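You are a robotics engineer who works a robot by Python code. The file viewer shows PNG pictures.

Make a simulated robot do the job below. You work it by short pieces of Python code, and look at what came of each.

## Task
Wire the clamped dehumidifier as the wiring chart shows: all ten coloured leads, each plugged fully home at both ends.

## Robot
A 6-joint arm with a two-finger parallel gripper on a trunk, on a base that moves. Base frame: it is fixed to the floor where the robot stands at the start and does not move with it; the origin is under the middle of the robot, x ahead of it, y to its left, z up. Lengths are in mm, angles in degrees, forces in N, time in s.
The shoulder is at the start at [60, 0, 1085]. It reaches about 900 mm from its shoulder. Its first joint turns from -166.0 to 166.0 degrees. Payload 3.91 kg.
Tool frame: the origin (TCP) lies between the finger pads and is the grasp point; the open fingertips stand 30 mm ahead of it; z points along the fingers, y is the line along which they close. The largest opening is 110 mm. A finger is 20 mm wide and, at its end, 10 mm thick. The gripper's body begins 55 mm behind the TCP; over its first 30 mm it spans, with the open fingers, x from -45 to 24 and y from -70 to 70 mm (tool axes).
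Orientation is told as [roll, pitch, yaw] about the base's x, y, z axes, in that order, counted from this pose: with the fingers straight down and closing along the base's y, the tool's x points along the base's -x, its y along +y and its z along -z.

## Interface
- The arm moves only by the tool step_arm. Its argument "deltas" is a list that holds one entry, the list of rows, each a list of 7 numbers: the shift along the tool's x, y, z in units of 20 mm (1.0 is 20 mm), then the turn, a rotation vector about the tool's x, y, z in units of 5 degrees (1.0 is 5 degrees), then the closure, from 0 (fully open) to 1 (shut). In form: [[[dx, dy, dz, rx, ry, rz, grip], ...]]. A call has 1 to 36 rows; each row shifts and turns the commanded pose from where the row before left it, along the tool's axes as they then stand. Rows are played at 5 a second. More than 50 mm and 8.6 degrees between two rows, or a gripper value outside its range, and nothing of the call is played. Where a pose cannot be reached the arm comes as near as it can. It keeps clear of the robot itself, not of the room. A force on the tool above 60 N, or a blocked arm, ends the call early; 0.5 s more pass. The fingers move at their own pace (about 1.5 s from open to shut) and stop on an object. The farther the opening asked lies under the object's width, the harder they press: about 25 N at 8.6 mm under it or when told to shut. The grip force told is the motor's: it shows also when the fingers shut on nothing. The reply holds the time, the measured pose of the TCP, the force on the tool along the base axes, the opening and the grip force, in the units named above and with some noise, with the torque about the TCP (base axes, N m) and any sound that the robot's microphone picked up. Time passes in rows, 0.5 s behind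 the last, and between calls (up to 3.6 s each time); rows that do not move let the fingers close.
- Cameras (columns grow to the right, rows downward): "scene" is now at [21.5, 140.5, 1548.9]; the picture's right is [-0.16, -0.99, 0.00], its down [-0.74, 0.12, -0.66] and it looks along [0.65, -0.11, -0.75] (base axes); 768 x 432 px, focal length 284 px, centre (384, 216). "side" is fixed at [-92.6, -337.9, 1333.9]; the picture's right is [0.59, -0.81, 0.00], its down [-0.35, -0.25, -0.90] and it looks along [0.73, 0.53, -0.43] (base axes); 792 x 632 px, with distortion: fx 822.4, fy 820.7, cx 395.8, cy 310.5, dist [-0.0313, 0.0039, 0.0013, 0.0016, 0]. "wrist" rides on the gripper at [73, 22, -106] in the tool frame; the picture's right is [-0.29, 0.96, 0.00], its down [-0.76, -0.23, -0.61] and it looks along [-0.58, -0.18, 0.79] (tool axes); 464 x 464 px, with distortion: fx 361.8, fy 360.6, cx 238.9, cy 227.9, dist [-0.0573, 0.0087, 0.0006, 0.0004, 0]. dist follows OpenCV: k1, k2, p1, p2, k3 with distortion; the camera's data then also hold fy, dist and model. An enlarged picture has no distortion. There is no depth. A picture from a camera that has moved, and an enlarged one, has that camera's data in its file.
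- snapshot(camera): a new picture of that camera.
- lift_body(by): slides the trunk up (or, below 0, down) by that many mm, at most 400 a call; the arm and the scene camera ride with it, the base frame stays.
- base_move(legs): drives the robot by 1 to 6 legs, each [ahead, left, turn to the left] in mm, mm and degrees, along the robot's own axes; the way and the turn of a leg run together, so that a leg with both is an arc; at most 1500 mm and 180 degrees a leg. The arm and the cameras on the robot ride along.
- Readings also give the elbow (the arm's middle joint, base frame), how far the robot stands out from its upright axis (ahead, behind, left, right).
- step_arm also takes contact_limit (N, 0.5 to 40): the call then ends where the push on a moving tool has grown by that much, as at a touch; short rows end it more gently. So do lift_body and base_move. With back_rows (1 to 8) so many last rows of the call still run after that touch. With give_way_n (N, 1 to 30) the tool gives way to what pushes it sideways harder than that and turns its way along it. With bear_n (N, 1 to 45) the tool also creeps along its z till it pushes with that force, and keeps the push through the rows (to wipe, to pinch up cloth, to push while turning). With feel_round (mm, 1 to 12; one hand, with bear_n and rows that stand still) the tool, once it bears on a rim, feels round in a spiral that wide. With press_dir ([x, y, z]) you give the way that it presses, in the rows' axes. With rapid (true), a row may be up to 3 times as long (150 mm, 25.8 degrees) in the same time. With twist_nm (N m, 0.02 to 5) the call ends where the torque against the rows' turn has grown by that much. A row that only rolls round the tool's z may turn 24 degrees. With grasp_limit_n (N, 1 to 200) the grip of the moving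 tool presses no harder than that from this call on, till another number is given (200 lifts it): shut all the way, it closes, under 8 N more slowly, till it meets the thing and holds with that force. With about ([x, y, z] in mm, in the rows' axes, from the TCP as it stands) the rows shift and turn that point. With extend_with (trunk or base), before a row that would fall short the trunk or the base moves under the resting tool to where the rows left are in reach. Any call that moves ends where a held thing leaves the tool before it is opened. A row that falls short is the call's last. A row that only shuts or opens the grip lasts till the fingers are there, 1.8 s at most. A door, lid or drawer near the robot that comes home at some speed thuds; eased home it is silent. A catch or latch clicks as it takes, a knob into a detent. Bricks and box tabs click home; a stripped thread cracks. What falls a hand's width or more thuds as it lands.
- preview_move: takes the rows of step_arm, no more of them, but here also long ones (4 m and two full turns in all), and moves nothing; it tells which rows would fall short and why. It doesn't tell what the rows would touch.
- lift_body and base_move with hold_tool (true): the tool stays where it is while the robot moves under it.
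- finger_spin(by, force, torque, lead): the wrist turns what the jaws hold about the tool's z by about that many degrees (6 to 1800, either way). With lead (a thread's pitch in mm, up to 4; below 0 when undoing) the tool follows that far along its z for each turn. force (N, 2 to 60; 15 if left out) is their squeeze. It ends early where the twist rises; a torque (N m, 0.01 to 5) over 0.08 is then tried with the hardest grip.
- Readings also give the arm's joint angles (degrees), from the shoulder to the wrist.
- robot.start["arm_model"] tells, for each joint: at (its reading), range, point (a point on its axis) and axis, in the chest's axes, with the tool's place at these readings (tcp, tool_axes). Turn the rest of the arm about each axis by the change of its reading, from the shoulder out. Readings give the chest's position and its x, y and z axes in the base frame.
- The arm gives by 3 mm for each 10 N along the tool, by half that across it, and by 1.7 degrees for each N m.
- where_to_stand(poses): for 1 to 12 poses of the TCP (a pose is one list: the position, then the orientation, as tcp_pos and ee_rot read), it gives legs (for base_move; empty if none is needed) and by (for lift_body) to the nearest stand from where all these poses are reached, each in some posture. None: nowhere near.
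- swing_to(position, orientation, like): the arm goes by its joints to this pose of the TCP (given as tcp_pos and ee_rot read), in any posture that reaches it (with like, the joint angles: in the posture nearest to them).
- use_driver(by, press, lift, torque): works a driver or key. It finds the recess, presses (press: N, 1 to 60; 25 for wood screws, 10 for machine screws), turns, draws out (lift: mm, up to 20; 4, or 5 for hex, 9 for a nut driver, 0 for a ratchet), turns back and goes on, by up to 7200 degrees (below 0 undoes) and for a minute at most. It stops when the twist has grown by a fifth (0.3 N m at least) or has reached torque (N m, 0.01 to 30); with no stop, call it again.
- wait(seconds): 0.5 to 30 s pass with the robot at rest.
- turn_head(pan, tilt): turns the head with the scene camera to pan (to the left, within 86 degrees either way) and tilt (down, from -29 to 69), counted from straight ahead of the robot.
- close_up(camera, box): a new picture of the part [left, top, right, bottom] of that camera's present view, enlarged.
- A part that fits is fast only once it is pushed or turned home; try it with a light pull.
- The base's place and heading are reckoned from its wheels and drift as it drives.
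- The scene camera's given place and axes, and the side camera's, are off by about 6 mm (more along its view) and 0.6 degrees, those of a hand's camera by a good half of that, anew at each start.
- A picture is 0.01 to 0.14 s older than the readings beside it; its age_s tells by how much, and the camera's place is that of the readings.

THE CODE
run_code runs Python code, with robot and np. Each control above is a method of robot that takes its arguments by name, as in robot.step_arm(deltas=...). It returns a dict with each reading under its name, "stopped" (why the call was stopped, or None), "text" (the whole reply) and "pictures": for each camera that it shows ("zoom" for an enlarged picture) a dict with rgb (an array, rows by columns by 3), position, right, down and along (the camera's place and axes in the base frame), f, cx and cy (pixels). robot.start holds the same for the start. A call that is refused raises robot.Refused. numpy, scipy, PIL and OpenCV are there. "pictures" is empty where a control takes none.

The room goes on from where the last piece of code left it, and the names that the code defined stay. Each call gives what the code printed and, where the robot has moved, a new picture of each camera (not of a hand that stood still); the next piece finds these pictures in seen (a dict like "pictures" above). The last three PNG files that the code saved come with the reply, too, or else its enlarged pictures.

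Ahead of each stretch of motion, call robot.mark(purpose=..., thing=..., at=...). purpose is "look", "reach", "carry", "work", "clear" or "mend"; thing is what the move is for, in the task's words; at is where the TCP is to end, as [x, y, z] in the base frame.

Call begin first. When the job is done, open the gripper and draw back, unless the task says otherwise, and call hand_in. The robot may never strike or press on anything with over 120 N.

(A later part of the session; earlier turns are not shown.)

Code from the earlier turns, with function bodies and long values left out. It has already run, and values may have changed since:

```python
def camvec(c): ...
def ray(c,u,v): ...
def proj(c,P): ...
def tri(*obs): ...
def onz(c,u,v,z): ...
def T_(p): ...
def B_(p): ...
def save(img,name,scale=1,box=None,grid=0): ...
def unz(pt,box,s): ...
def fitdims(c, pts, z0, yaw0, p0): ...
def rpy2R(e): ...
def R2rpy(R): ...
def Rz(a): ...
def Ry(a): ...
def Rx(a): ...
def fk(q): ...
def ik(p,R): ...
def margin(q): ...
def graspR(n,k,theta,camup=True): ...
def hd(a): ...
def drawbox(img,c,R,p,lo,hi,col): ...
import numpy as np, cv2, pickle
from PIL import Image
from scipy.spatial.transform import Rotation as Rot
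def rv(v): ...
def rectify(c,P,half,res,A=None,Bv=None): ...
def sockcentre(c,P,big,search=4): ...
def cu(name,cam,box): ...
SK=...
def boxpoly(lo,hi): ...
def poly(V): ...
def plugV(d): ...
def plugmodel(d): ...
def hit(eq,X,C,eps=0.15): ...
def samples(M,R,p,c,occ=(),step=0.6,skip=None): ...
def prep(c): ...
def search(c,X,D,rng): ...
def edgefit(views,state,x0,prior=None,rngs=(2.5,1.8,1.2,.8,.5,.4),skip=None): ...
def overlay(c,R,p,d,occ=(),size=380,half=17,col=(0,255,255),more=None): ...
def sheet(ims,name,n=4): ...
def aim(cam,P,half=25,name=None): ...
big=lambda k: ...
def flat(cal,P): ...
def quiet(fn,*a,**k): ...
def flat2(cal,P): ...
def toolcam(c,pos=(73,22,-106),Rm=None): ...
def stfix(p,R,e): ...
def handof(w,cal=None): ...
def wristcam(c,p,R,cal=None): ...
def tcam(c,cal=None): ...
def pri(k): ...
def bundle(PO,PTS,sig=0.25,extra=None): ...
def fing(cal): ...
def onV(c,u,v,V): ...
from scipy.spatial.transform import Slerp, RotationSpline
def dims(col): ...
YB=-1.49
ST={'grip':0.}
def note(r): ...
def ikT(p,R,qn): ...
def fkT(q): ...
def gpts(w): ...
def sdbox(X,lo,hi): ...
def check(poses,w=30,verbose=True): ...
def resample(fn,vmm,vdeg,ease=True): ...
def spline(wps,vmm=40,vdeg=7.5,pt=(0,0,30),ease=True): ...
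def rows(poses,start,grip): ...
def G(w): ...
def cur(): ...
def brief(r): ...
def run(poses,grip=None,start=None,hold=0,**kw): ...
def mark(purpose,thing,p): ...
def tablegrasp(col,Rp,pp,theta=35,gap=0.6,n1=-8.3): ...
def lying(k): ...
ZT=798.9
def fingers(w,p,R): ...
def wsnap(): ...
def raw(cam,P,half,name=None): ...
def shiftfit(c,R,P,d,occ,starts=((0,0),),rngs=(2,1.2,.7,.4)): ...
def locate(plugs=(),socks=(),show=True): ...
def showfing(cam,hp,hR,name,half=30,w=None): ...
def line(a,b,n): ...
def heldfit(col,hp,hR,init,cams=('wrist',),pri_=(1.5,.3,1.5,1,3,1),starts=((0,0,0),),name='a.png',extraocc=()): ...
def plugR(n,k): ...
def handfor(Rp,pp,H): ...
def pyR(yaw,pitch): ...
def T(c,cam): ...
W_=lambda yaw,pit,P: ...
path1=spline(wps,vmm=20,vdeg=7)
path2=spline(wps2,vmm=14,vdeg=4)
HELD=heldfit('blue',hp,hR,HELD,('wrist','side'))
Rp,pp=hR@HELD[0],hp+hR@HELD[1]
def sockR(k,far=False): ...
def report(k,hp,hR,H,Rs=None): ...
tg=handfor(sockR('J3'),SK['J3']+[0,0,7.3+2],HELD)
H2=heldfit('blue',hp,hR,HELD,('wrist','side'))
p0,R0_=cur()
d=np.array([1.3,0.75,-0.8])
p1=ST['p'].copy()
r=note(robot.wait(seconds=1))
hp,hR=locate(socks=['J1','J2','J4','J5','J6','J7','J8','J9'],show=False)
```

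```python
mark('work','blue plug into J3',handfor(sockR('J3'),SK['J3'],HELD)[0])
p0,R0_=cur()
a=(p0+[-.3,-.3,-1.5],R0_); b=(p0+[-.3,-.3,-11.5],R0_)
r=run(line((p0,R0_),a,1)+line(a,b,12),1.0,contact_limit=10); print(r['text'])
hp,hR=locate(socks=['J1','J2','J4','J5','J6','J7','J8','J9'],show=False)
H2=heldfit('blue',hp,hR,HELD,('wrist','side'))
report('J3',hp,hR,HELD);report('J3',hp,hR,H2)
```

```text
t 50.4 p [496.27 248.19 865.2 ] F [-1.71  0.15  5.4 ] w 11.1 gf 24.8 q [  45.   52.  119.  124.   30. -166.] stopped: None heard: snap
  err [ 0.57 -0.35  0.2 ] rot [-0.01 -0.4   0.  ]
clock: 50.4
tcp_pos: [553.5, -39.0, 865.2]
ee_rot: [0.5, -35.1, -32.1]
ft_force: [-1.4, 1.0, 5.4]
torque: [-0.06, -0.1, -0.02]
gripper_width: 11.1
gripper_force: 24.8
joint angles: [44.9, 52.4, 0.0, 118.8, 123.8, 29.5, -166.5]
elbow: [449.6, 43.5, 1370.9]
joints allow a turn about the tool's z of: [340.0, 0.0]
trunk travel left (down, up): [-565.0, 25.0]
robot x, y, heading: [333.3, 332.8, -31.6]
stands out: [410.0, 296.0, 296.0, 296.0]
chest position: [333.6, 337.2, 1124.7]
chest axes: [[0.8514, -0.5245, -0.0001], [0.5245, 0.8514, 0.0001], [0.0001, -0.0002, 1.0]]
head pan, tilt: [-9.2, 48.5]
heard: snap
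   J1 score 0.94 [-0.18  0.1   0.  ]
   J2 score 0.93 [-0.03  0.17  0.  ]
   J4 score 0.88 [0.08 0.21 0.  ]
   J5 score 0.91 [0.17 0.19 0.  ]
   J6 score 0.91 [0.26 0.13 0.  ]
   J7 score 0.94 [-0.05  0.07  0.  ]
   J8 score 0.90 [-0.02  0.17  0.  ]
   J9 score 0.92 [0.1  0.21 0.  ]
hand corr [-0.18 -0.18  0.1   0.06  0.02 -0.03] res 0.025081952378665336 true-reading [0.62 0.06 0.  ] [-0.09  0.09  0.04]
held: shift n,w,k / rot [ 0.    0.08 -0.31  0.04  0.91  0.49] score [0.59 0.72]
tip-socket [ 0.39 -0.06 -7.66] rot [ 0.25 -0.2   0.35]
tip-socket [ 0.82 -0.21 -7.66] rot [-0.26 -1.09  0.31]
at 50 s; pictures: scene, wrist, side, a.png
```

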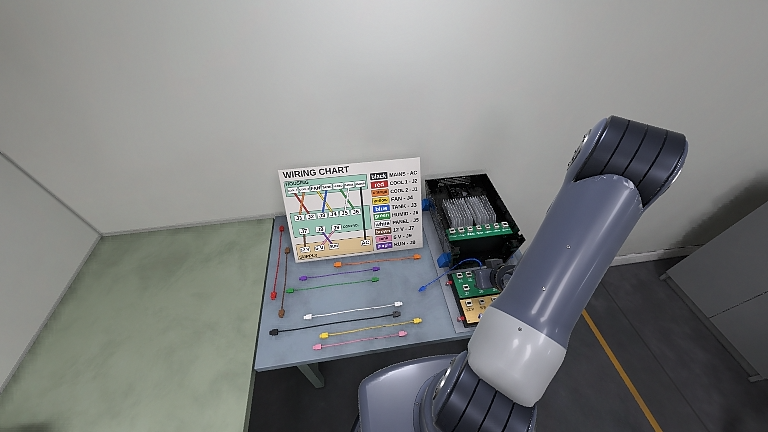

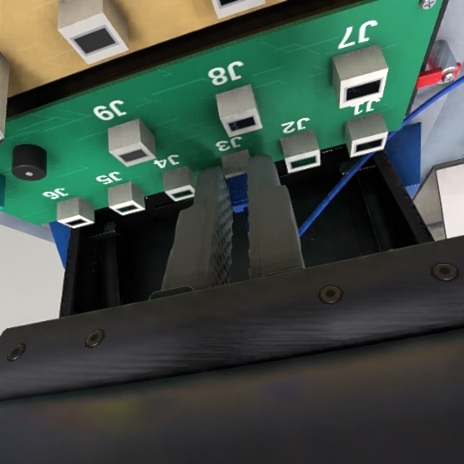

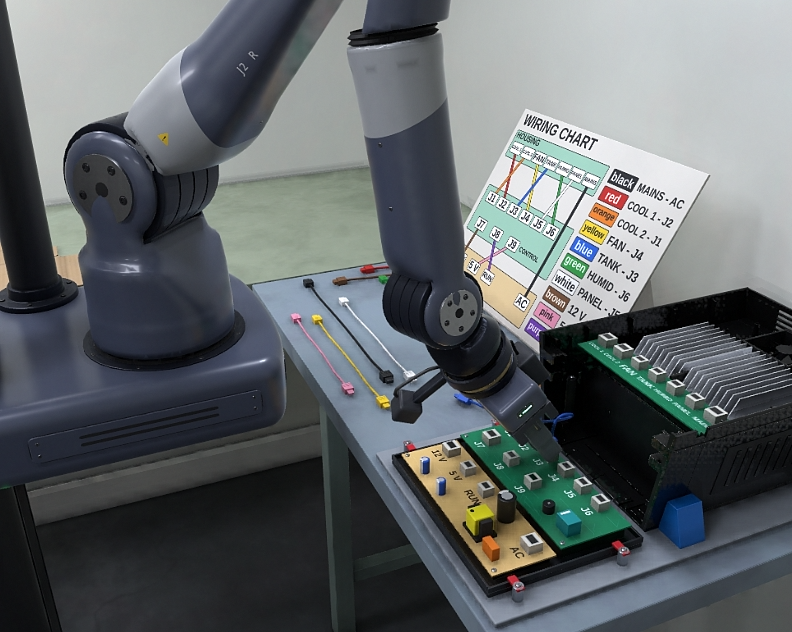

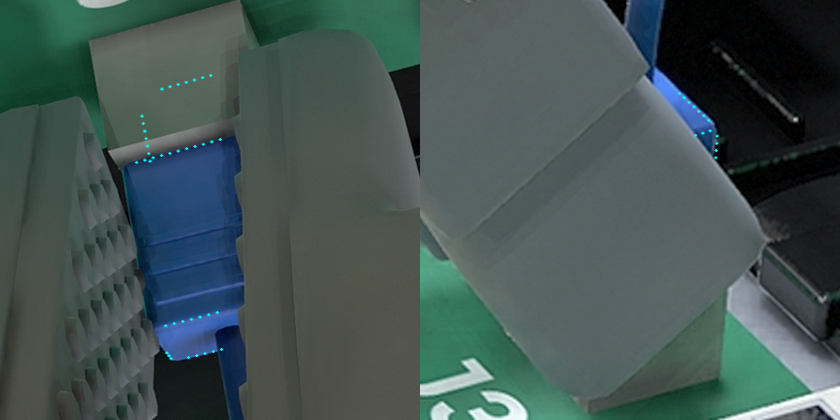

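```python
p0,R0_=cur(); F0=T_(r['ft_force'])[2]
mark('work','light pull on the blue plug in J3',p0)
r=run(line((p0,R0_),(p0+[0,0,3.6],R0_),9),1.0,contact_limit=float(F0+2.0)); print(ST['p']-p0)
hp,hR=locate(socks=['J1','J2','J4','J5','J6','J7','J8','J9'],show=False)
report('J3',hp,hR,HELD)
Image.fromarray(raw('wrist',SK['J3'],20)['rgb']).save('a.png')
```

```text
t 52.4 p [496.58 248.25 865.4 ] F [-1.23 -2.24 -1.7 ] w 11.1 gf 24.8 q [  44.   52.  119.  124.   29. -166.] stopped: None
  err [ 0.31  0.07 -3.4 ] rot [-0.07  0.6  -0.06]
[0.31 0.07 0.2 ]
   J1 score 0.94 [2.3  0.73 0.  ]
   J2 score 0.94 [2.49 0.3  0.  ]
   J4 score 0.89 [ 2.74 -0.79  0.  ]
   J5 score 0.91 [ 2.86 -1.42  0.  ]
   J6 score 0.92 [ 3.04 -2.16  0.  ]
   J7 score 0.94 [1.69 0.66 0.  ]
   J8 score 0.91 [1.78 0.01 0.  ]
   J9 score 0.92 [ 1.94 -0.78  0.  ]
hand corr [ 0.02 -0.32 -1.33  0.14  0.02  0.  ] res 0.043259335313090334 true-reading [ 0.6   0.14 -0.  ] [-0.14 -0.   -0.05]
tip-socket [ 0.37 -0.05 -7.67] rot [0.14 0.32 0.21]
at 52 s; pictures: scene, wrist, side, a.png
```

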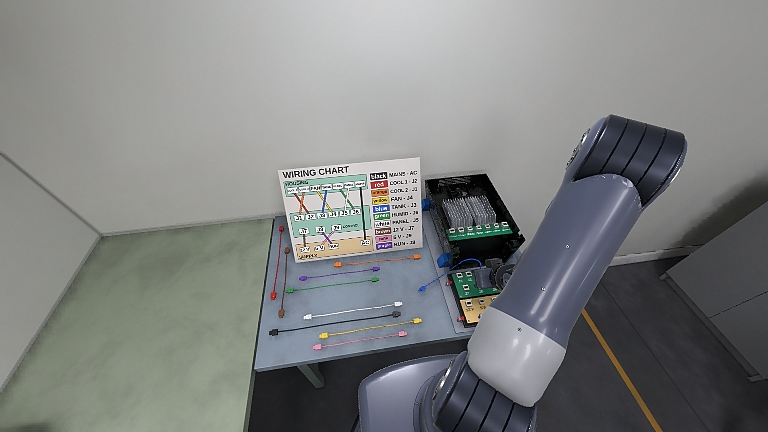

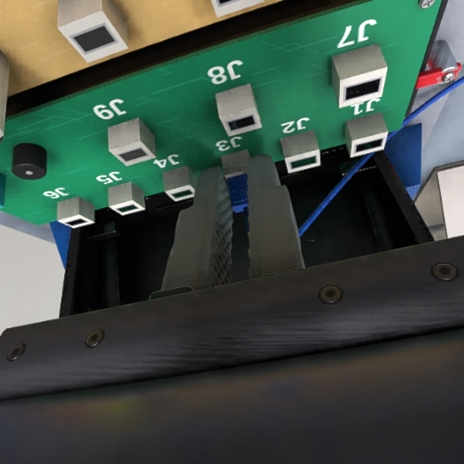

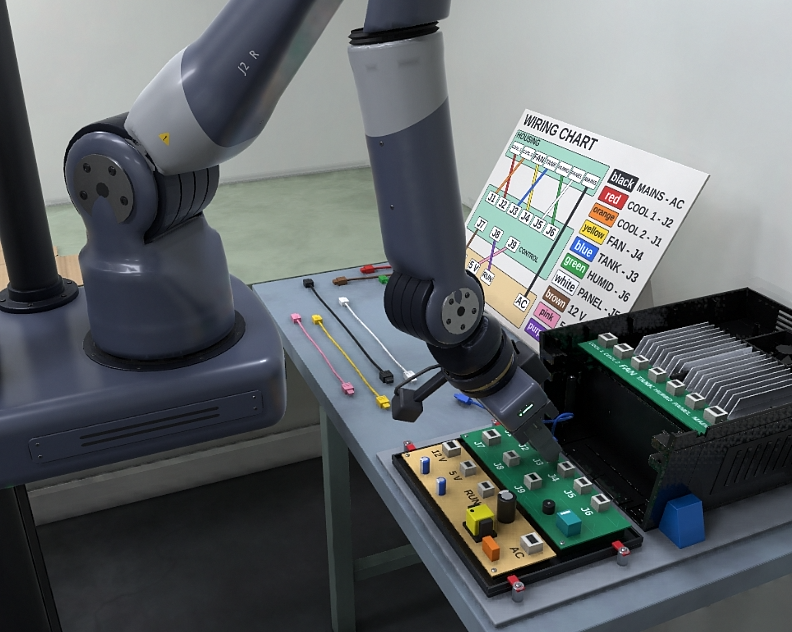

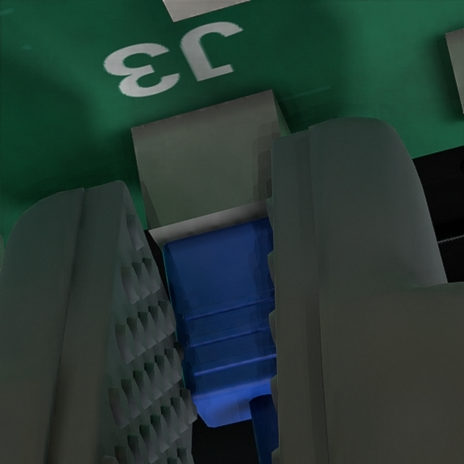

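```python
def freefit(col,P,R,cams,starts=None,name='a.png',hand=None,pri_=(6,6,6,25,25,25),half=20,rngs=(3,2,1.4,.9,.6,.4),occx=(),views=None):
    d=dims(col); V=[]
    occ=(fingers(ST['r']['gripper_width'],*hand) if hand else [])+list(occx)
    if views is None:
        for cam in cams:
            c0=raw(cam,P-R[:,0]*4,half); V.append((wristcam(c0,*hand) if cam=='wrist' else tcam(c0),occ))
    else: V=views
    st=lambda x,vi:(rv(x[3:6])@R,P+x[:3],d)
    starts=starts or [np.zeros(6)]
    res=sorted([edgefit(V,st,s,prior=lambda x:x/np.array(pri_),rngs=rngs) for s in starts],key=lambda o:-sum(o[1]))
    b=res[0]; Rn,Pn,_=st(b[0],0); ST['views']=V
    print('free plug at',Pn,'ypr',Rot.from_matrix(Rn).as_euler('ZYX',degrees=True),'score',np.array(b[1]),'others',[round(sum(o[1]),2) for o in res[1:4]])
    if name: sheet([overlay(c,Rn,Pn,d,o,size=400,half=half) for c,o in V],name)
    return Rn,Pn
def rstarts(n,s=2,a=10,seed=0):
    g=np.random.default_rng(seed); return [np.zeros(6)]+[np.r_[g.normal(0,s,3),g.normal(0,a,3)] for _ in range(n)]
P,e=tri((T(seen['side'],'side'),463,399),(T(seen['scene'],'scene'),423,289)); print(P,e)
FR,FP=freefit('blue',P+hd(120)*5,pyR(120,10),('side','scene'),rstarts(12))
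Image.fromarray(cu('t2','scene',[400,240,510,310])['rgb']).save('b.png')
```

```text
[509.92 418.56 807.34] [0.1, 0.1]
free plug at [509.75 425.99 807.87] ypr [116.2    1.4  -33.01] score [0.45 0.4 ] others [0.72, 0.72, 0.65]
at 52 s; pictures: a.png, b.png
```

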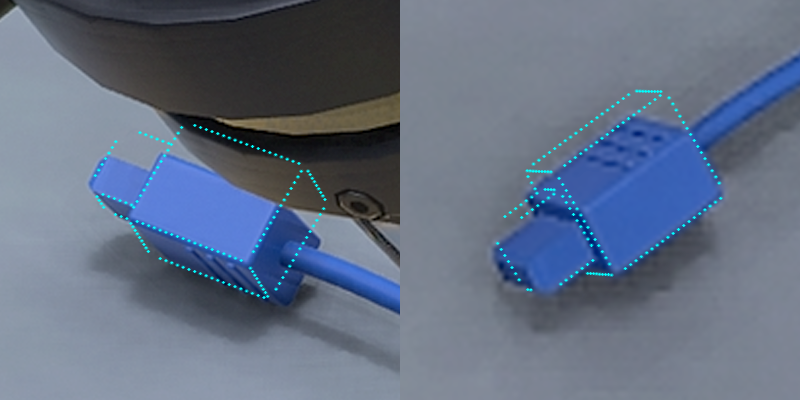

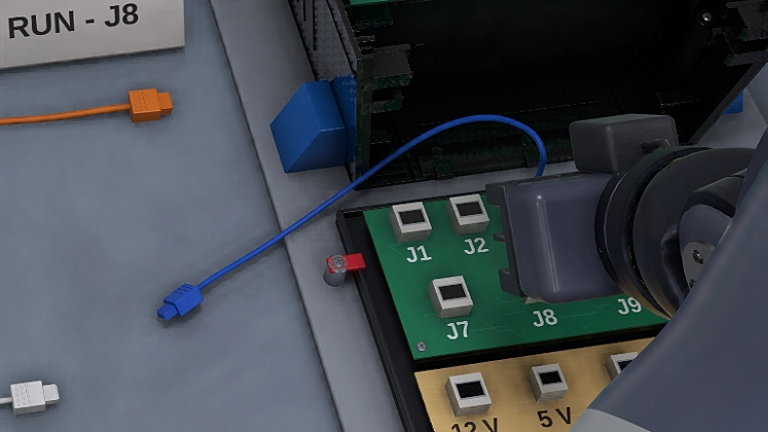

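```python
V=ST['views']
def rollstarts(R,rolls=range(-90,90,15),pit=(0,)):
    return [np.r_[0,0,0,np.degrees(Rot.from_matrix(R@Ry(p)@Rx(a)@R.T).as_rotvec())] for a in rolls for p in pit]
R_=pyR(116,0)
FR,FP=freefit('blue',P+hd(116)*5,R_,None,rollstarts(R_),views=V,pri_=(6,6,6,90,90,90))
```

```text
free plug at [509.44 426.   805.79] ypr [116.83   0.36  48.93] score [0.77 0.8 ] others [1.57, 0.78, 0.77]
at 52 s; pictures: a.png
```

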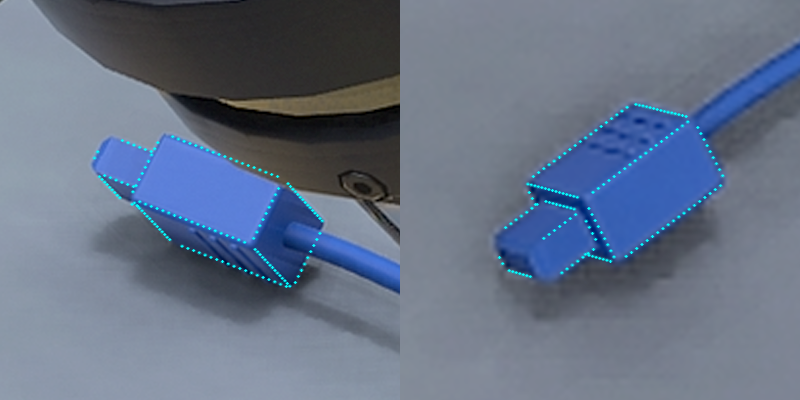

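```python
def topgrasp(col,Rp,pp,gap=0.7,nlow=-1.5,theta=90):
    """tool across the plug, camera on the cable's side"""
    d=dims(col); R=graspR(Rp[:,0],Rp[:,2],theta,camup=False)
    c=pp+Rp[:,0]*nlow+Rp[:,2]*(-d[2]/2+gap)
    return c-R@np.array([-10,0,30.]),R
Rf=pyR(116.8,0); pf=np.array([FP[0],FP[1],ZT+3.7])
gp,gR=topgrasp('blue',Rf,pf); Ht=(gR.T@Rf,gR.T@(pf-gp)); print(Ht)
up=lambda g,h:(g[0]+[0,0,h],g[1])
p0,R0_=cur()
wps=[cur(),(p0-R0_[:,2]*22+[0,0,6],R0_),(np.array([470,275,950.]),Rot.from_matrix(R0_).as_matrix()),(gp+[-25,-25,130],gR),up((gp,gR),45),up((gp,gR),20)]
wps[2]=(wps[2][0],Slerp([0,1],Rot.from_matrix([R0_,gR]))(0.15).as_matrix())
path=spline(wps,vmm=30); Q=check(path,22); print(np.round(Q[::3]))
qs=ST['q'].copy(); ST['q']=Q[-1]
W_=lambda yaw,pit,P,H=Ht:handfor(pyR(yaw,pit),np.array(P,float),H)
wps2=[(gp,gR),W_(117,0,[500,415,850]),W_(135,30,[490,360,930]),W_(165,70,[540,270,975]),W_(YB+180,90,[610,225,960]),W_(YB+180,90,SK['TANK']+[0,0,12])]
p2=spline(wps2,vmm=25); Q=check(p2,12); print(np.round(Q[::3]))
for k in 'COOL1 COOL2 FAN TANK HUMID PANEL MAINS'.split(): print(k,end=' '); check([W_(YB+180,90,SK[k])],16)
print(robot.preview_move(deltas=[rows([p for p in (path+p2)[::2]+[W_(YB+180,90,SK['TANK'])]],cur(),1)])['text'])
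ST['q']=qs
```

```text
(array([[-1., -0., -0.],
       [ 0.,  1.,  0.],
       [ 0.,  0., -1.]]), array([-11.5,  -0. ,  27. ]))
24 rows; q end [   6.   50.  111.   -0.   19. -124.] margin 7 max dq [ 6.  6.  2. 14.  4.  9.] J6 [19. 35.] {'table': (20.7, 'tip', 23), 'wallL': (17.6, 'cam', 23), 'boards': (16.5, 'tip', 0)}
[[  45.   51.  120.  122.   28. -165.]
 [  46.   35.  125.   92.   25. -144.]
 [  43.   32.  122.   66.   26. -137.]
 [  38.   31.  120.   45.   28. -133.]
 [  31.   30.  117.   28.   31. -132.]
 [  23.   30.  116.   13.   33. -132.]
 [  11.   29.  115.   -0.   35. -129.]
 [   6.   45.  112.   -0.   23. -124.]]
22 rows; q end [  45.   70.  108. -225.   88.    2.] margin -63 max dq [ 7.  6.  7. 27.  9. 23.] J6 [17. 88.] {'table': (8.4, 'tip', 0), 'housing': (11.6, 'finger', 21), 'wallL': (7.3, 'cam', 0), 'caps': (26.1, 'wrist', 21), 'plate': (33.1, 'tip', 0), 'plat': (14.9, 'wrist', 17)}
[[   6.   52.  111.   -0.   17. -124.]
 [   8.   41.  115.   -4.   23. -124.]
 [   5.   30.  125.  -54.   17.  -84.]
 [   6.   28.  135. -127.   25.  -25.]
 [  21.   33.  139. -174.   47.   -3.]
 [  41.   48.  134. -208.   73.   -0.]
 [  48.   62.  116. -227.   87.    1.]
 [  45.   70.  108. -225.   88.    2.]]
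COOL1 1 rows; q end [  32.   73.  115.  -32.  -97. -184.] margin -12 max dq [ 26.  23.   4.  32. 116.  60.] J6 [-97. -97.] {'housing': (-0.4, 'finger', 0), 'wallL': (-3.3, 'finger', 0)}
COOL2 1 rows; q end [  37.   73.  112.  -37.  -94. -183.] margin -11 max dq [ 31.  23.   2.  37. 113.  59.] J6 [-94. -94.] {'housing': (-0.4, 'finger', 0), 'wallL': (2.0, 'body', 0)}
FAN 1 rows; q end [  42.   72.  110.  -41.  -91. -181.] margin -9 max dq [ 35.  22.   1.  41. 111.  57.] J6 [-91. -91.] {'housing': (-0.4, 'finger', 0), 'wallL': (14.6, 'body', 0), 'caps': (26.6, 'wrist', 0)}
TANK 1 rows; q end [  45.   72.  107.  -45.  -89. -179.] margin -7 max dq [ 39.  22.   4.  45. 108.  55.] J6 [-89. -89.] {'housing': (-0.4, 'finger', 0), 'caps': (14.6, 'wrist', 0)}
HUMID 1 rows; q end [  49.   72.  103.  -48.  -87. -176.] margin -4 max dq [ 43.  22.   8.  48. 106.  52.] J6 [-87. -87.] {'housing': (-0.3, 'finger', 0), 'wallR': (15.5, 'body', 0), 'caps': (11.0, 'wrist', 0)}
PANEL 1 rows; q end [  52.   72.  100.  -52.  -85. -173.] margin -1 max dq [ 46.  22.  11.  52. 104.  49.] J6 [-85. -85.] {'housing': (-0.4, 'finger', 0), 'wallR': (0.8, 'body', 0), 'caps': (11.0, 'wrist', 0)}
MAINS 1 rows; q end [  54.   72.   96.  -55.  -83. -170.] margin 2 max dq [ 48.  22.  15.  54. 102.  46.] J6 [-83. -83.] {'housing': (-0.3, 'finger', 0), 'wallR': (-3.9, 'finger', 0), 'caps': (13.5, 'wrist', 0)}
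would fall short: row 19, 20, 21, 22, 23, 24 (row 19: joint 4 at its end (1 is at the shoulder); short by 11.0 mm and 5.0 degrees; another posture of the arm reaches the last pose; with extend_with the robot looks for a place from which the rows are in reach)
at 52 s; pictures: scene, wrist, side
```

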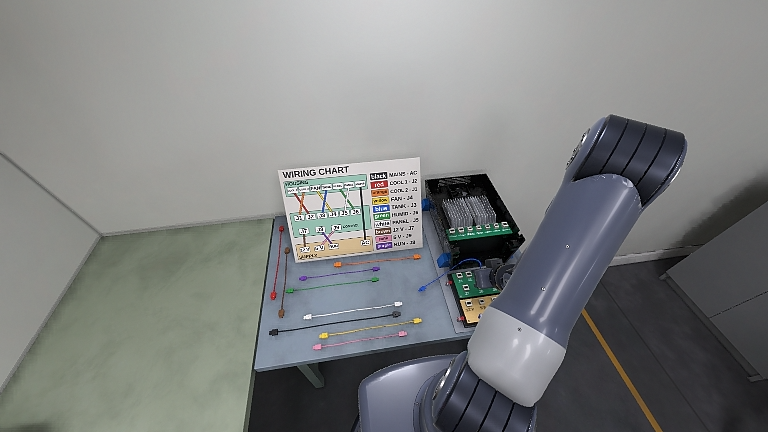

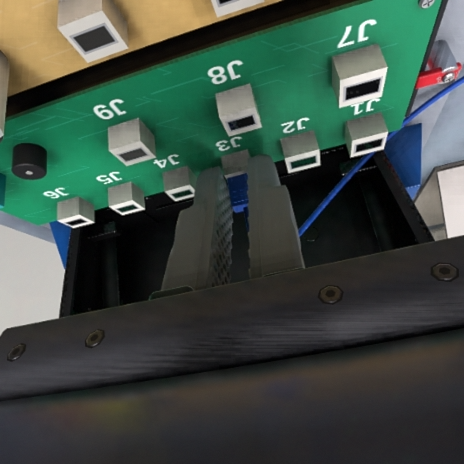

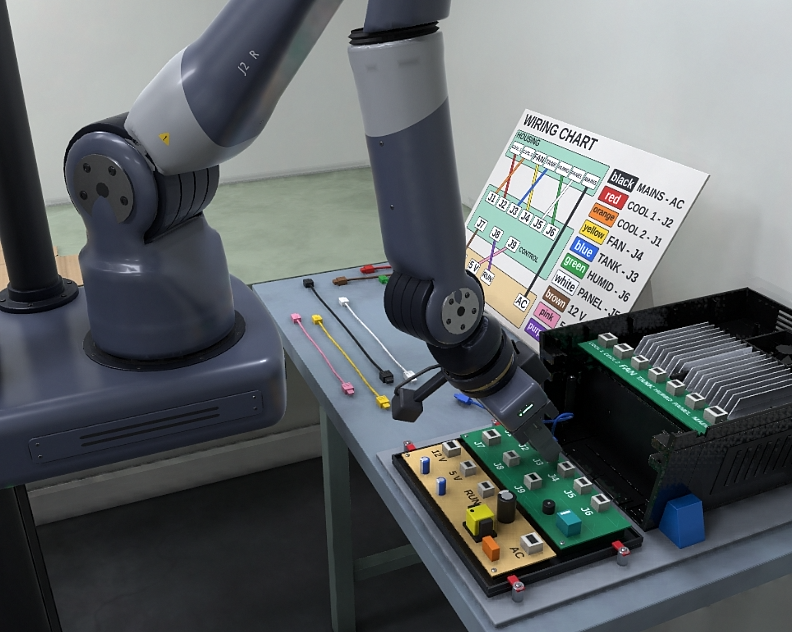

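```python
def tab(dz,dU=0):
    cp=ST['cp']+[dU,0,dz]; print('--- trunk',dz,'dU',dU)
    def s(n,g): print('  ',n,[np.round(q).astype(int).tolist() for q in ik(ST['cR'].T@(g[0]-cp),ST['cR'].T@g[1])])
    for k in ('COOL1','TANK','MAINS'):
        s('H90 '+k,W_(YB+180,90,SK[k])); s('H90+40 '+k,W_(YB+180,90,SK[k]+[0,0,40]))
    for k in ('J1','J6','12V','AC'): s('T35 '+k,W_(YB+180,90,SK[k],HELD))
    s('top blue',(gp,gR))
    for k in ('redA','orangeA','brownA'): s('top '+k,topgrasp(k[:-1],*lying(k)))
    for k in ('brownB','pinkA','greenA'): s('tilt '+k,tablegrasp(k[:-1],*lying(k)))
tab(-110); tab(-170); tab(-110,-50)
```

```text
--- trunk -110 dU 0
   H90 COOL1 [[32, 51, 124, 148, 86, 3], [32, 51, 124, -32, -86, -177]]
   H90+40 COOL1 [[32, 42, 126, 148, 80, 7], [32, 42, 126, -32, -80, -173]]
   H90 TANK [[45, 52, 115, 134, 80, 10], [45, 52, 115, -46, -80, -170]]
   H90+40 TANK [[45, 44, 116, 133, 76, 14], [45, 44, 116, -47, -76, -166]]
   H90 MAINS [[54, 54, 103, 124, 77, 19], [54, 54, 103, -56, -77, -161]]
   H90+40 MAINS [[54, 48, 104, 123, 74, 23], [54, 48, 104, -57, -74, -157]]
   T35 J1 [[35, 27, 128, 105, 20, -135], [35, 27, 128, -75, -20, 45]]
   T35 J6 [[54, 36, 109, 67, 30, -113], [54, 36, 109, -113, -30, 67]]
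   T35 12V [[50, 24, 139, 106, 27, -152], [50, 24, 139, -74, -27, 28]]
   T35 AC [[68, 35, 114, 66, 36, -125], [68, 35, 114, -114, -36, 55]]
   top blue [[6, 35, 112, 0, 33, -124], [6, 35, 112, 180, -33, 56]]
   top redA [[-46, 58, 63, 0, 59, -133], [-46, 58, 63, 180, -59, 47]]
   top orangeA [[4, 45, 90, 0, 45, 88], [4, 45, 90, 180, -45, -92]]
   top brownA [[-49, 51, 78, 0, 51, -131], [-49, 51, 78, 180, -51, 49]]
   tilt brownB [[-48, 63, 72, -89, 38, -58], [-48, 63, 72, 91, -38, 122]]
   tilt pinkA [[-48, 50, 113, -36, 68, -12], [-48, 50, 113, 144, -68, 168]]
   tilt greenA [[-37, 60, 80, -41, 83, -31], [-37, 60, 80, 139, -83, 149]]
--- trunk -170 dU 0
   H90 COOL1 [[32, 38, 126, 147, 76, 9], [32, 38, 126, -33, -76, -171]]
   H90+40 COOL1 [[32, 29, 126, 146, 69, 14], [32, 29, 126, -34, -69, -166]]
   H90 TANK [[45, 40, 117, 133, 74, 17], [45, 40, 117, -47, -74, -163]]
   H90+40 TANK [[45, 33, 117, 131, 69, 22], [45, 33, 117, -49, -69, -158]]
   H90 MAINS [[54, 45, 105, 122, 73, 26], [54, 45, 105, -58, -73, -154]]
   H90+40 MAINS [[54, 39, 105, 120, 69, 31], [54, 39, 105, -60, -69, -149]]
   T35 J1 [[35, 15, 126, 65, 21, -93], [35, 15, 126, -115, -21, 87]]
   T35 J6 [[54, 27, 108, 53, 35, -96], [54, 27, 108, -127, -35, 84]]
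   T35 12V [[50, 8, 137, 69, 28, -110], [50, 8, 137, -111, -28, 70]]
   T35 AC [[68, 25, 113, 54, 41, -109], [68, 25, 113, -126, -41, 71]]
   top blue [[6, 25, 110, 0, 44, -124], [6, 25, 110, 180, -44, 56]]
   top redA [[-46, 53, 61, 0, 66, -133], [-46, 53, 61, 180, -66, 47]]
   top orangeA [[4, 38, 89, 0, 53, 88], [4, 38, 89, 180, -53, -92]]
   top brownA [[-49, 45, 76, 0, 59, -131], [-49, 45, 76, 180, -59, 49]]
   tilt brownB [[-48, 56, 74, -81, 39, -68], [-48, 56, 74, 99, -39, 112]]
   tilt pinkA [[-48, 39, 115, -34, 76, -18], [-48, 39, 115, 146, -76, 162]]
   tilt greenA [[-37, 53, 81, -41, 88, -35], [-37, 53, 81, 139, -88, 145]]
--- trunk -110 dU -50
   H90 COOL1 [[27, 51, 117, 153, 79, 5], [27, 51, 117, -27, -79, -175]]
   H90+40 COOL1 [[27, 44, 118, 152, 74, 8], [27, 44, 118, -28, -74, -172]]
   H90 TANK [[39, 53, 108, 139, 75, 12], [39, 53, 108, -41, -75, -168]]
   H90+40 TANK [[39, 46, 110, 138, 71, 16], [39, 46, 110, -42, -71, -164]]
   H90 MAINS [[49, 56, 97, 129, 72, 21], [49, 56, 97, -51, -72, -159]]
   H90+40 MAINS [[49, 50, 98, 127, 69, 25], [49, 50, 98, -53, -69, -155]]
   T35 J1 [[29, 31, 120, 99, 16, -124], [29, 31, 120, -81, -16, 56]]
   T35 J6 [[48, 39, 103, 65, 28, -104], [48, 39, 103, -115, -28, 76]]
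   T35 12V [[40, 27, 133, 110, 23, -145], [40, 27, 133, -70, -23, 35]]
   T35 AC [[61, 36, 111, 67, 33, -118], [61, 36, 111, -113, -33, 62]]
   top blue [[5, 39, 103, 0, 38, -123], [5, 39, 103, 180, -38, 57]]
   top redA [[-43, 63, 52, 0, 65, -136], [-43, 63, 52, 180, -65, 44]]
   top orangeA [[4, 50, 79, 0, 51, 89], [4, 50, 79, 180, -51, -91]]
   top brownA [[-45, 55, 69, 0, 56, -135], [-45, 55, 69, 180, -56, 45]]
   tilt brownB [[-44, 67, 63, -84, 36, -68], [-44, 67, 63, 96, -36, 112]]
   tilt pinkA [[-42, 51, 107, -40, 71, -17], [-42, 51, 107, 140, -71, 163]]
   tilt greenA [[-34, 64, 70, -43, 86, -36], [-34, 64, 70, 137, -86, 144]]
at 52 s; pictures: none, as the robot has not moved
```

```python
wv=Rf[:,1]; print(wv)
pf2=pf+wv*6.5; gp,gR=topgrasp('blue',Rf,pf2)
p0,R0_=cur()
Rm=Slerp([0,1],Rot.from_matrix([R0_,gR]))(0.2).as_matrix()
wps=[cur(),(p0-R0_[:,2]*22+[0,0,6],R0_),(np.array([472,285,965.]),Rm),(gp+[0,0,170+22],gR)]
path=spline(wps,vmm=30); Q=check(path,30)
mark('clear','blue plug in J3',path[4][0])
r=run([cur()],G(17),hold=1)
r=run(path[:5],G(17),start=(p0,R0_))
mark('reach','blue lead, second plug',gp)
r=run(path[5:],G(30),start=path[4])
r=note(robot.lift_body(by=-170)); brief(r); print(ST['cp'],ST['p']-gp)
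```

```text
[-0.89 -0.45  0.  ]
20 rows; q end [   7.   22.  110.   -0.   48. -125.] margin 7 max dq [ 3.  6.  2. 15.  2.  9.] J6 [25. 48.] {'boards': (16.4, 'tip', 0), 'caps': (33.6, 'finger', 0)}
t 53.4 p [496.76 248.94 865.9 ] F [0.29 0.29 0.6 ] w 16.9 gf 0.0 q [  45.   52.  119.  124.   29. -167.] stopped: None
  err [0.18 0.68 0.5 ] rot [-0.09 -0.4  -0.06]
t 55.4 p [473.17 280.18 960.9 ] F [-0.7  0.4 -0.4] w 16.9 gf 0.1 q [  44.   31.  125.   80.   25. -137.] stopped: None
  err [1.38 2.03 3.01] rot [-0.14 -0.53 -0.09]
t 58.8 p [ 508.31  415.05 1023.  ] F [-0.78  0.93 -0.4 ] w 29.7 gf 0.2 q [   6.   22.  111.   -0.   48. -124.] stopped: None
  err [-0.51  2.25  1.4 ] rot [-0.31 -0.27 -0.2 ]
t 61.2 p [508.95 414.15 852.9 ] F [-0.02  0.22  0.1 ] w 29.7 gf 0.1 q [   7.   21.  111.   -0.   48. -124.] stopped: None
[115.98 460.81 954.  ] [ 0.13  1.35 23.3 ]
at 61 s; pictures: scene, wrist, side
```

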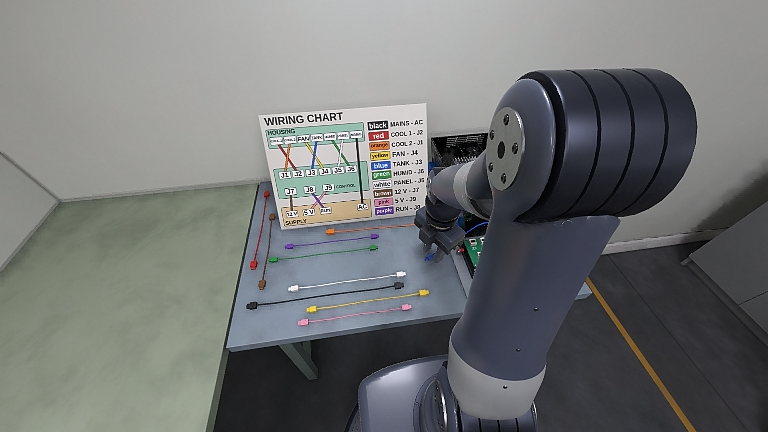

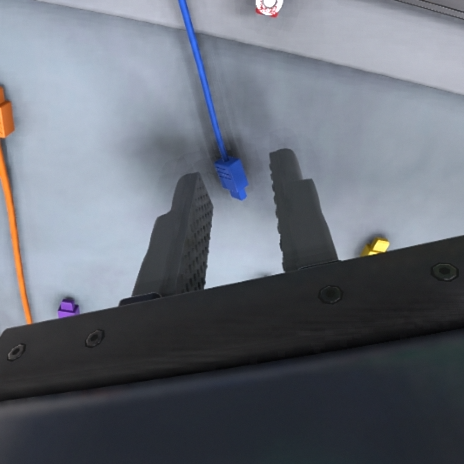

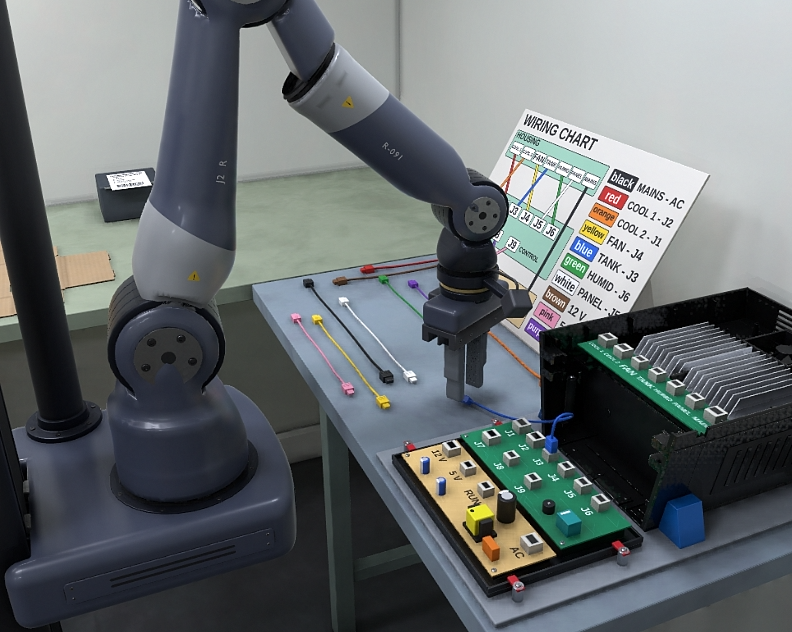

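```python
lib=r'''
def handguess():
    w=wsnap(); p,R=handof(w)
    Rm=Slerp([0,1],Rot.from_matrix([R,ST['R']]))(0.5).as_matrix()
    return (p+ST['p']+np.array([.6,-.1,-.8]))/2,Rm
def relfit(col,R,P,hand,cams=('wrist','side'),starts=None,hs=0.8,pri_=(6,6,6,30,30,30),name='a.png',half=20,rngs=(2.5,1.8,1.2,.8,.5,.4),occx=(),ontable=False):
    """plug pose in the world and a shift of the hand, together"""
    d=dims(col); hp,hR=hand; occ=fingers(ST['r']['gripper_width'],hp,hR)+list(occx); V=[]
    for cam in cams:
        c0=raw(cam,P-R[:,0]*4,half); V.append((wristcam(c0,hp,hR) if cam=='wrist' else tcam(c0),occ))
    st=lambda x,vi:(rv(x[3:6])@R,P+x[:3]-(x[6:9] if cams[vi]=='wrist' else 0),d)
    Vb=plugV(d)[0]
    def prior(x):
        o=[x[:6]/np.array(pri_),x[6:9]/hs]
        if ontable: o.append([((Vb@(rv(x[3:6])@R).T+P+x[:3])[:,2].min()-ZT)/.1])
        return np.concatenate(o)
    starts=starts or [np.zeros(6)]
    res=sorted([edgefit(V,st,np.r_[s,0,0,0],prior=prior,rngs=rngs) for s in starts],key=lambda o:-sum(o[1]))
    x,sc=res[0]; Rn,Pn=rv(x[3:6])@R,P+x[:3]
    print('plug',Pn,'ypr',Rot.from_matrix(Rn).as_euler('ZYX',degrees=True),'hand shift',x[6:9],'score',np.array(sc),[round(sum(o[1]),2) for o in res[1:4]])
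    if name: sheet([overlay(c,*st(x,i),o,size=400,half=half) for i,(c,o) in enumerate(V)],name)
    return Rn,Pn,hp+x[6:9],hR
'''
open('lib5.py','w').write(lib); exec(lib)
FR,FP,hp,hR=relfit('blue',FR,FP,handguess(),('wrist','side','scene'),rstarts(3,1,3),ontable=True)
print(hp-ST['p'])
Image.fromarray(cu('t3','side',[440,370,600,498])['rgb']).save('b.png')
```

```text
plug [509.52 425.92 805.78] ypr [116.62   1.02  48.19] hand shift [-0.05  0.21 -1.68] score [0.82 0.7  0.78] [2.28, 2.27, 1.48]
[ 0.31  0.43 -2.34]
at 61 s; pictures: a.png, b.png
```

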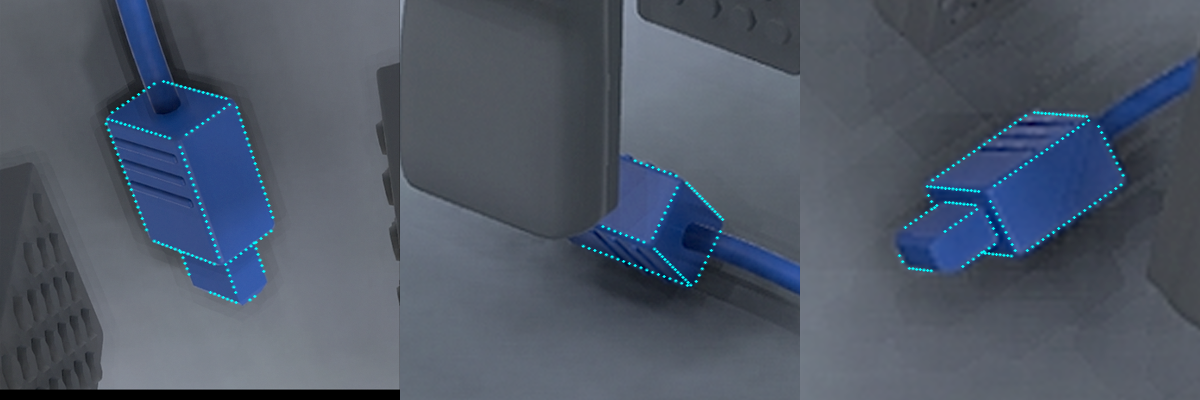

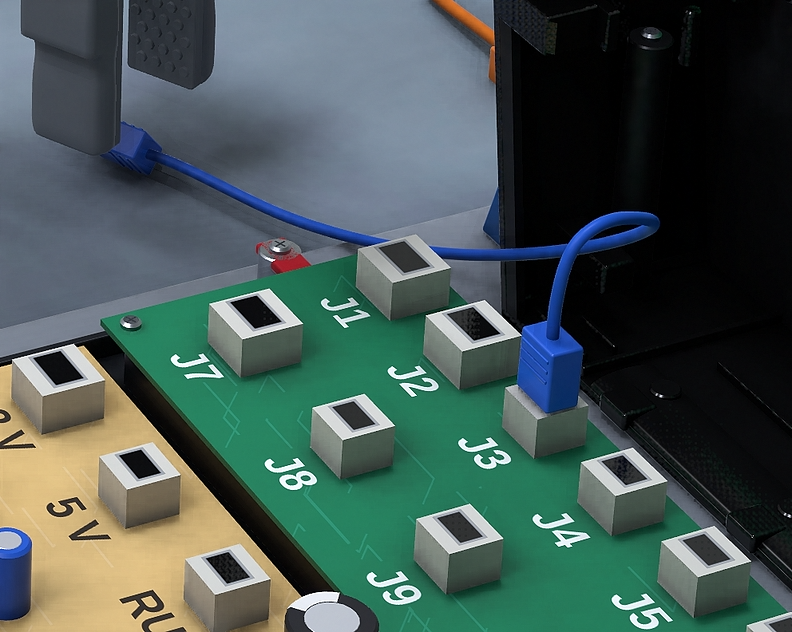

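```python
off=hp-ST['p']
a=(gp+[0,0,8.],gR); b=(gp+[0,0,2.],gR); c=(gp+[0,0,-0.2],gR)
r=run(line((hp,hR),a,2)+line(a,b,2)+line(b,c,4),start=(hp,hR),contact_limit=2.5)
print('true-gp',ST['p']+off-gp)
FR,FP,hp,hR=relfit('blue',FR,FP,handguess(),('wrist','side','scene'),ontable=True); print(hp-gp)
p0,R0_=cur()
ps=[(p0+[0,0,z],R0_) for z in (0.6,1.4,2.2,3.0,3.4)]
r=run(ps,[G(26),G(22),G(18),G(14.5),G(14.5)],hold=1)
Image.fromarray(raw('wrist',FP,20)['rgb']).save('b.png')
```

```text
t 63.2 p [507.32 413.77 830.5 ] F [-0.29  0.29  1.3 ] w 29.6 gf 0.0 q [   7.   25.  111.   -0.   44. -125.] stopped: None
  err [-1.5   0.97  1.1 ] rot [-0.22  0.22  0.2 ]
true-gp [-1.19  1.39 -1.44]
plug [509.49 425.86 805.84] ypr [116.38   1.19  48.39] hand shift [ 0.95  0.68 -1.41] score [0.83 0.72 0.73] []
[ 0.52  0.81 -1.5 ]
t 64.8 p [507.71 412.72 834.5 ] F [ 0.43 -0.33 -1.3 ] w 14.7 gf 0.0 q [   7.   24.  111.   -0.   45. -125.] stopped: None
  err [ 0.39 -1.05  0.6 ] rot [0. 0. 0.]
at 65 s; pictures: scene, wrist, side, a.png, b.png
```

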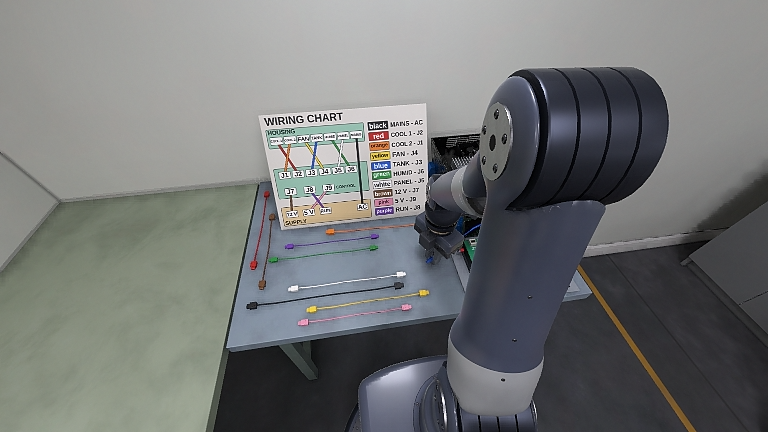

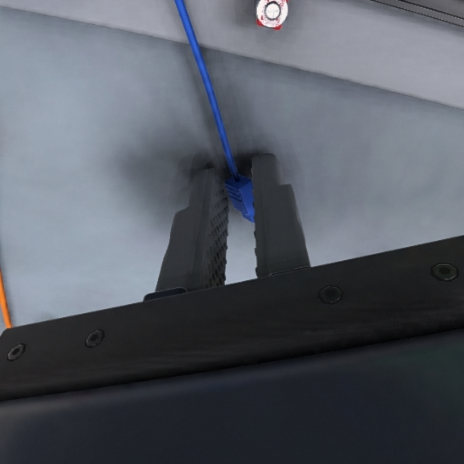

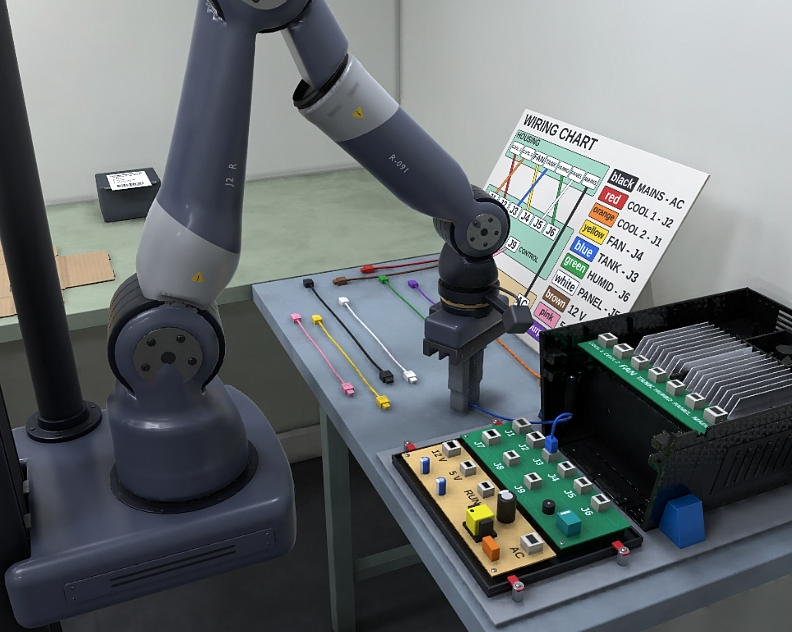

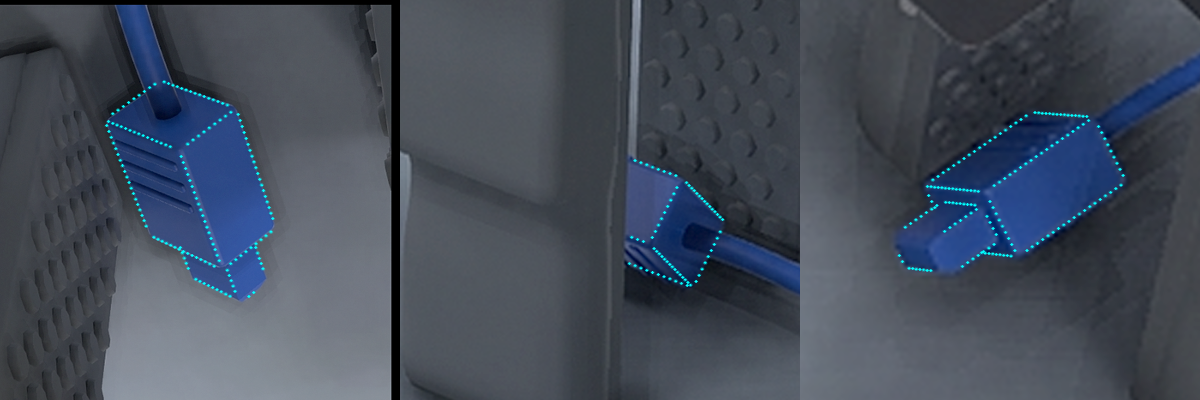

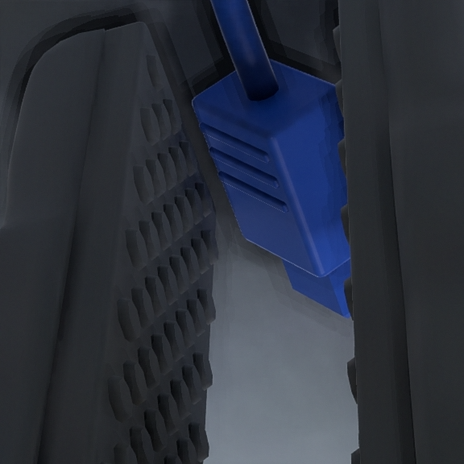

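```python
Pn=FP+wv*5
FR2,FP2,hp,hR=relfit('blue',pyR(120,0)@Rx(40),Pn,handguess(),('wrist','side','scene'),rstarts(8,1,6),ontable=True); print(hp-gp, hR.T@(FP2-hp))
```

```text
plug [503.17 423.77 805.81] ypr [117.96   1.77  53.34] hand shift [ 0.48  1.36 -3.27] score [0.84 0.35 0.75] [1.94, 1.87, 1.73]
[0.05 1.42 0.86] [-11.12   0.62  24.63]
at 65 s; pictures: a.png
```

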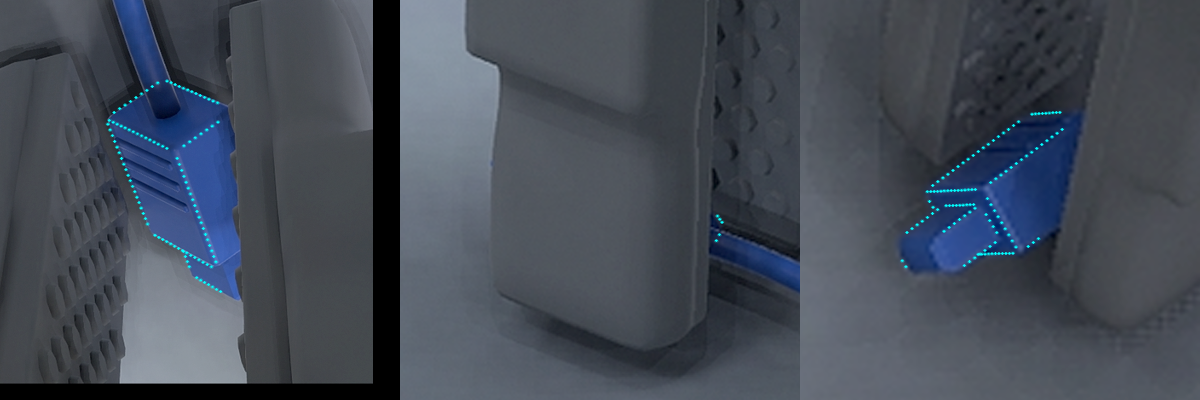

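```python
mark('carry','blue lead, second plug, to a spot with room to grip it',np.array([450,400,832.]))
r=run([cur()],1.0,hold=2)
Hc=(hR.T@FR2,hR.T@(FP2-hp)); p0,R0_=cur(); off=hp-ST['p']; z0=FP2[2]
Rn=Rz(-16)@R0_; pn=np.array([452,417,z0+0.3])-off-Rn@Hc[1]
wps=[cur(),((p0*.7+pn*.3)+[0,2,9],Rz(-5)@R0_),((p0*.25+pn*.75)+[0,2,9],Rz(-12)@R0_),(pn,Rn)]
path=spline(wps,vmm=12); check(path,14)
r=run(path,1.0,hold=1)
Image.fromarray(cu('t3','side',[400,350,600,510])['rgb']).save('b.png')
Image.fromarray(raw('wrist',ST['p']+ST['R']@Hc[1],20)['rgb']).save('a.png')
```

```text
t 65.8 p [508.02 412.79 834.2 ] F [ 0.74 -0.26 -0.1 ] w 7.0 gf 25.0 q [   7.   24.  111.    0.   45. -126.] stopped: None
  err [ 0.31  0.07 -0.3 ] rot [ 0.4   0.09 -0.  ]
8 rows; q end [  10.   18.  120.    0.   42. -113.] margin 32 max dq [1. 2. 2. 0. 1. 3.] J6 [42. 46.] {'table': (5.4, 'tip', 7), 'wallL': (11.2, 'cam', 0), 'plate': (26.7, 'tip', 7)}
t 67.7 p [453.88 404.93 833.8 ] F [ 0.25 -0.43 -0.9 ] w 7.0 gf 25.1 q [  10.   18.  121.    0.   42. -112.] stopped: None
  err [-0.12  0.28 -0.63] rot [-0.06 -0.22 -0.3 ]
at 68 s; pictures: scene, wrist, side, b.png, a.png
```

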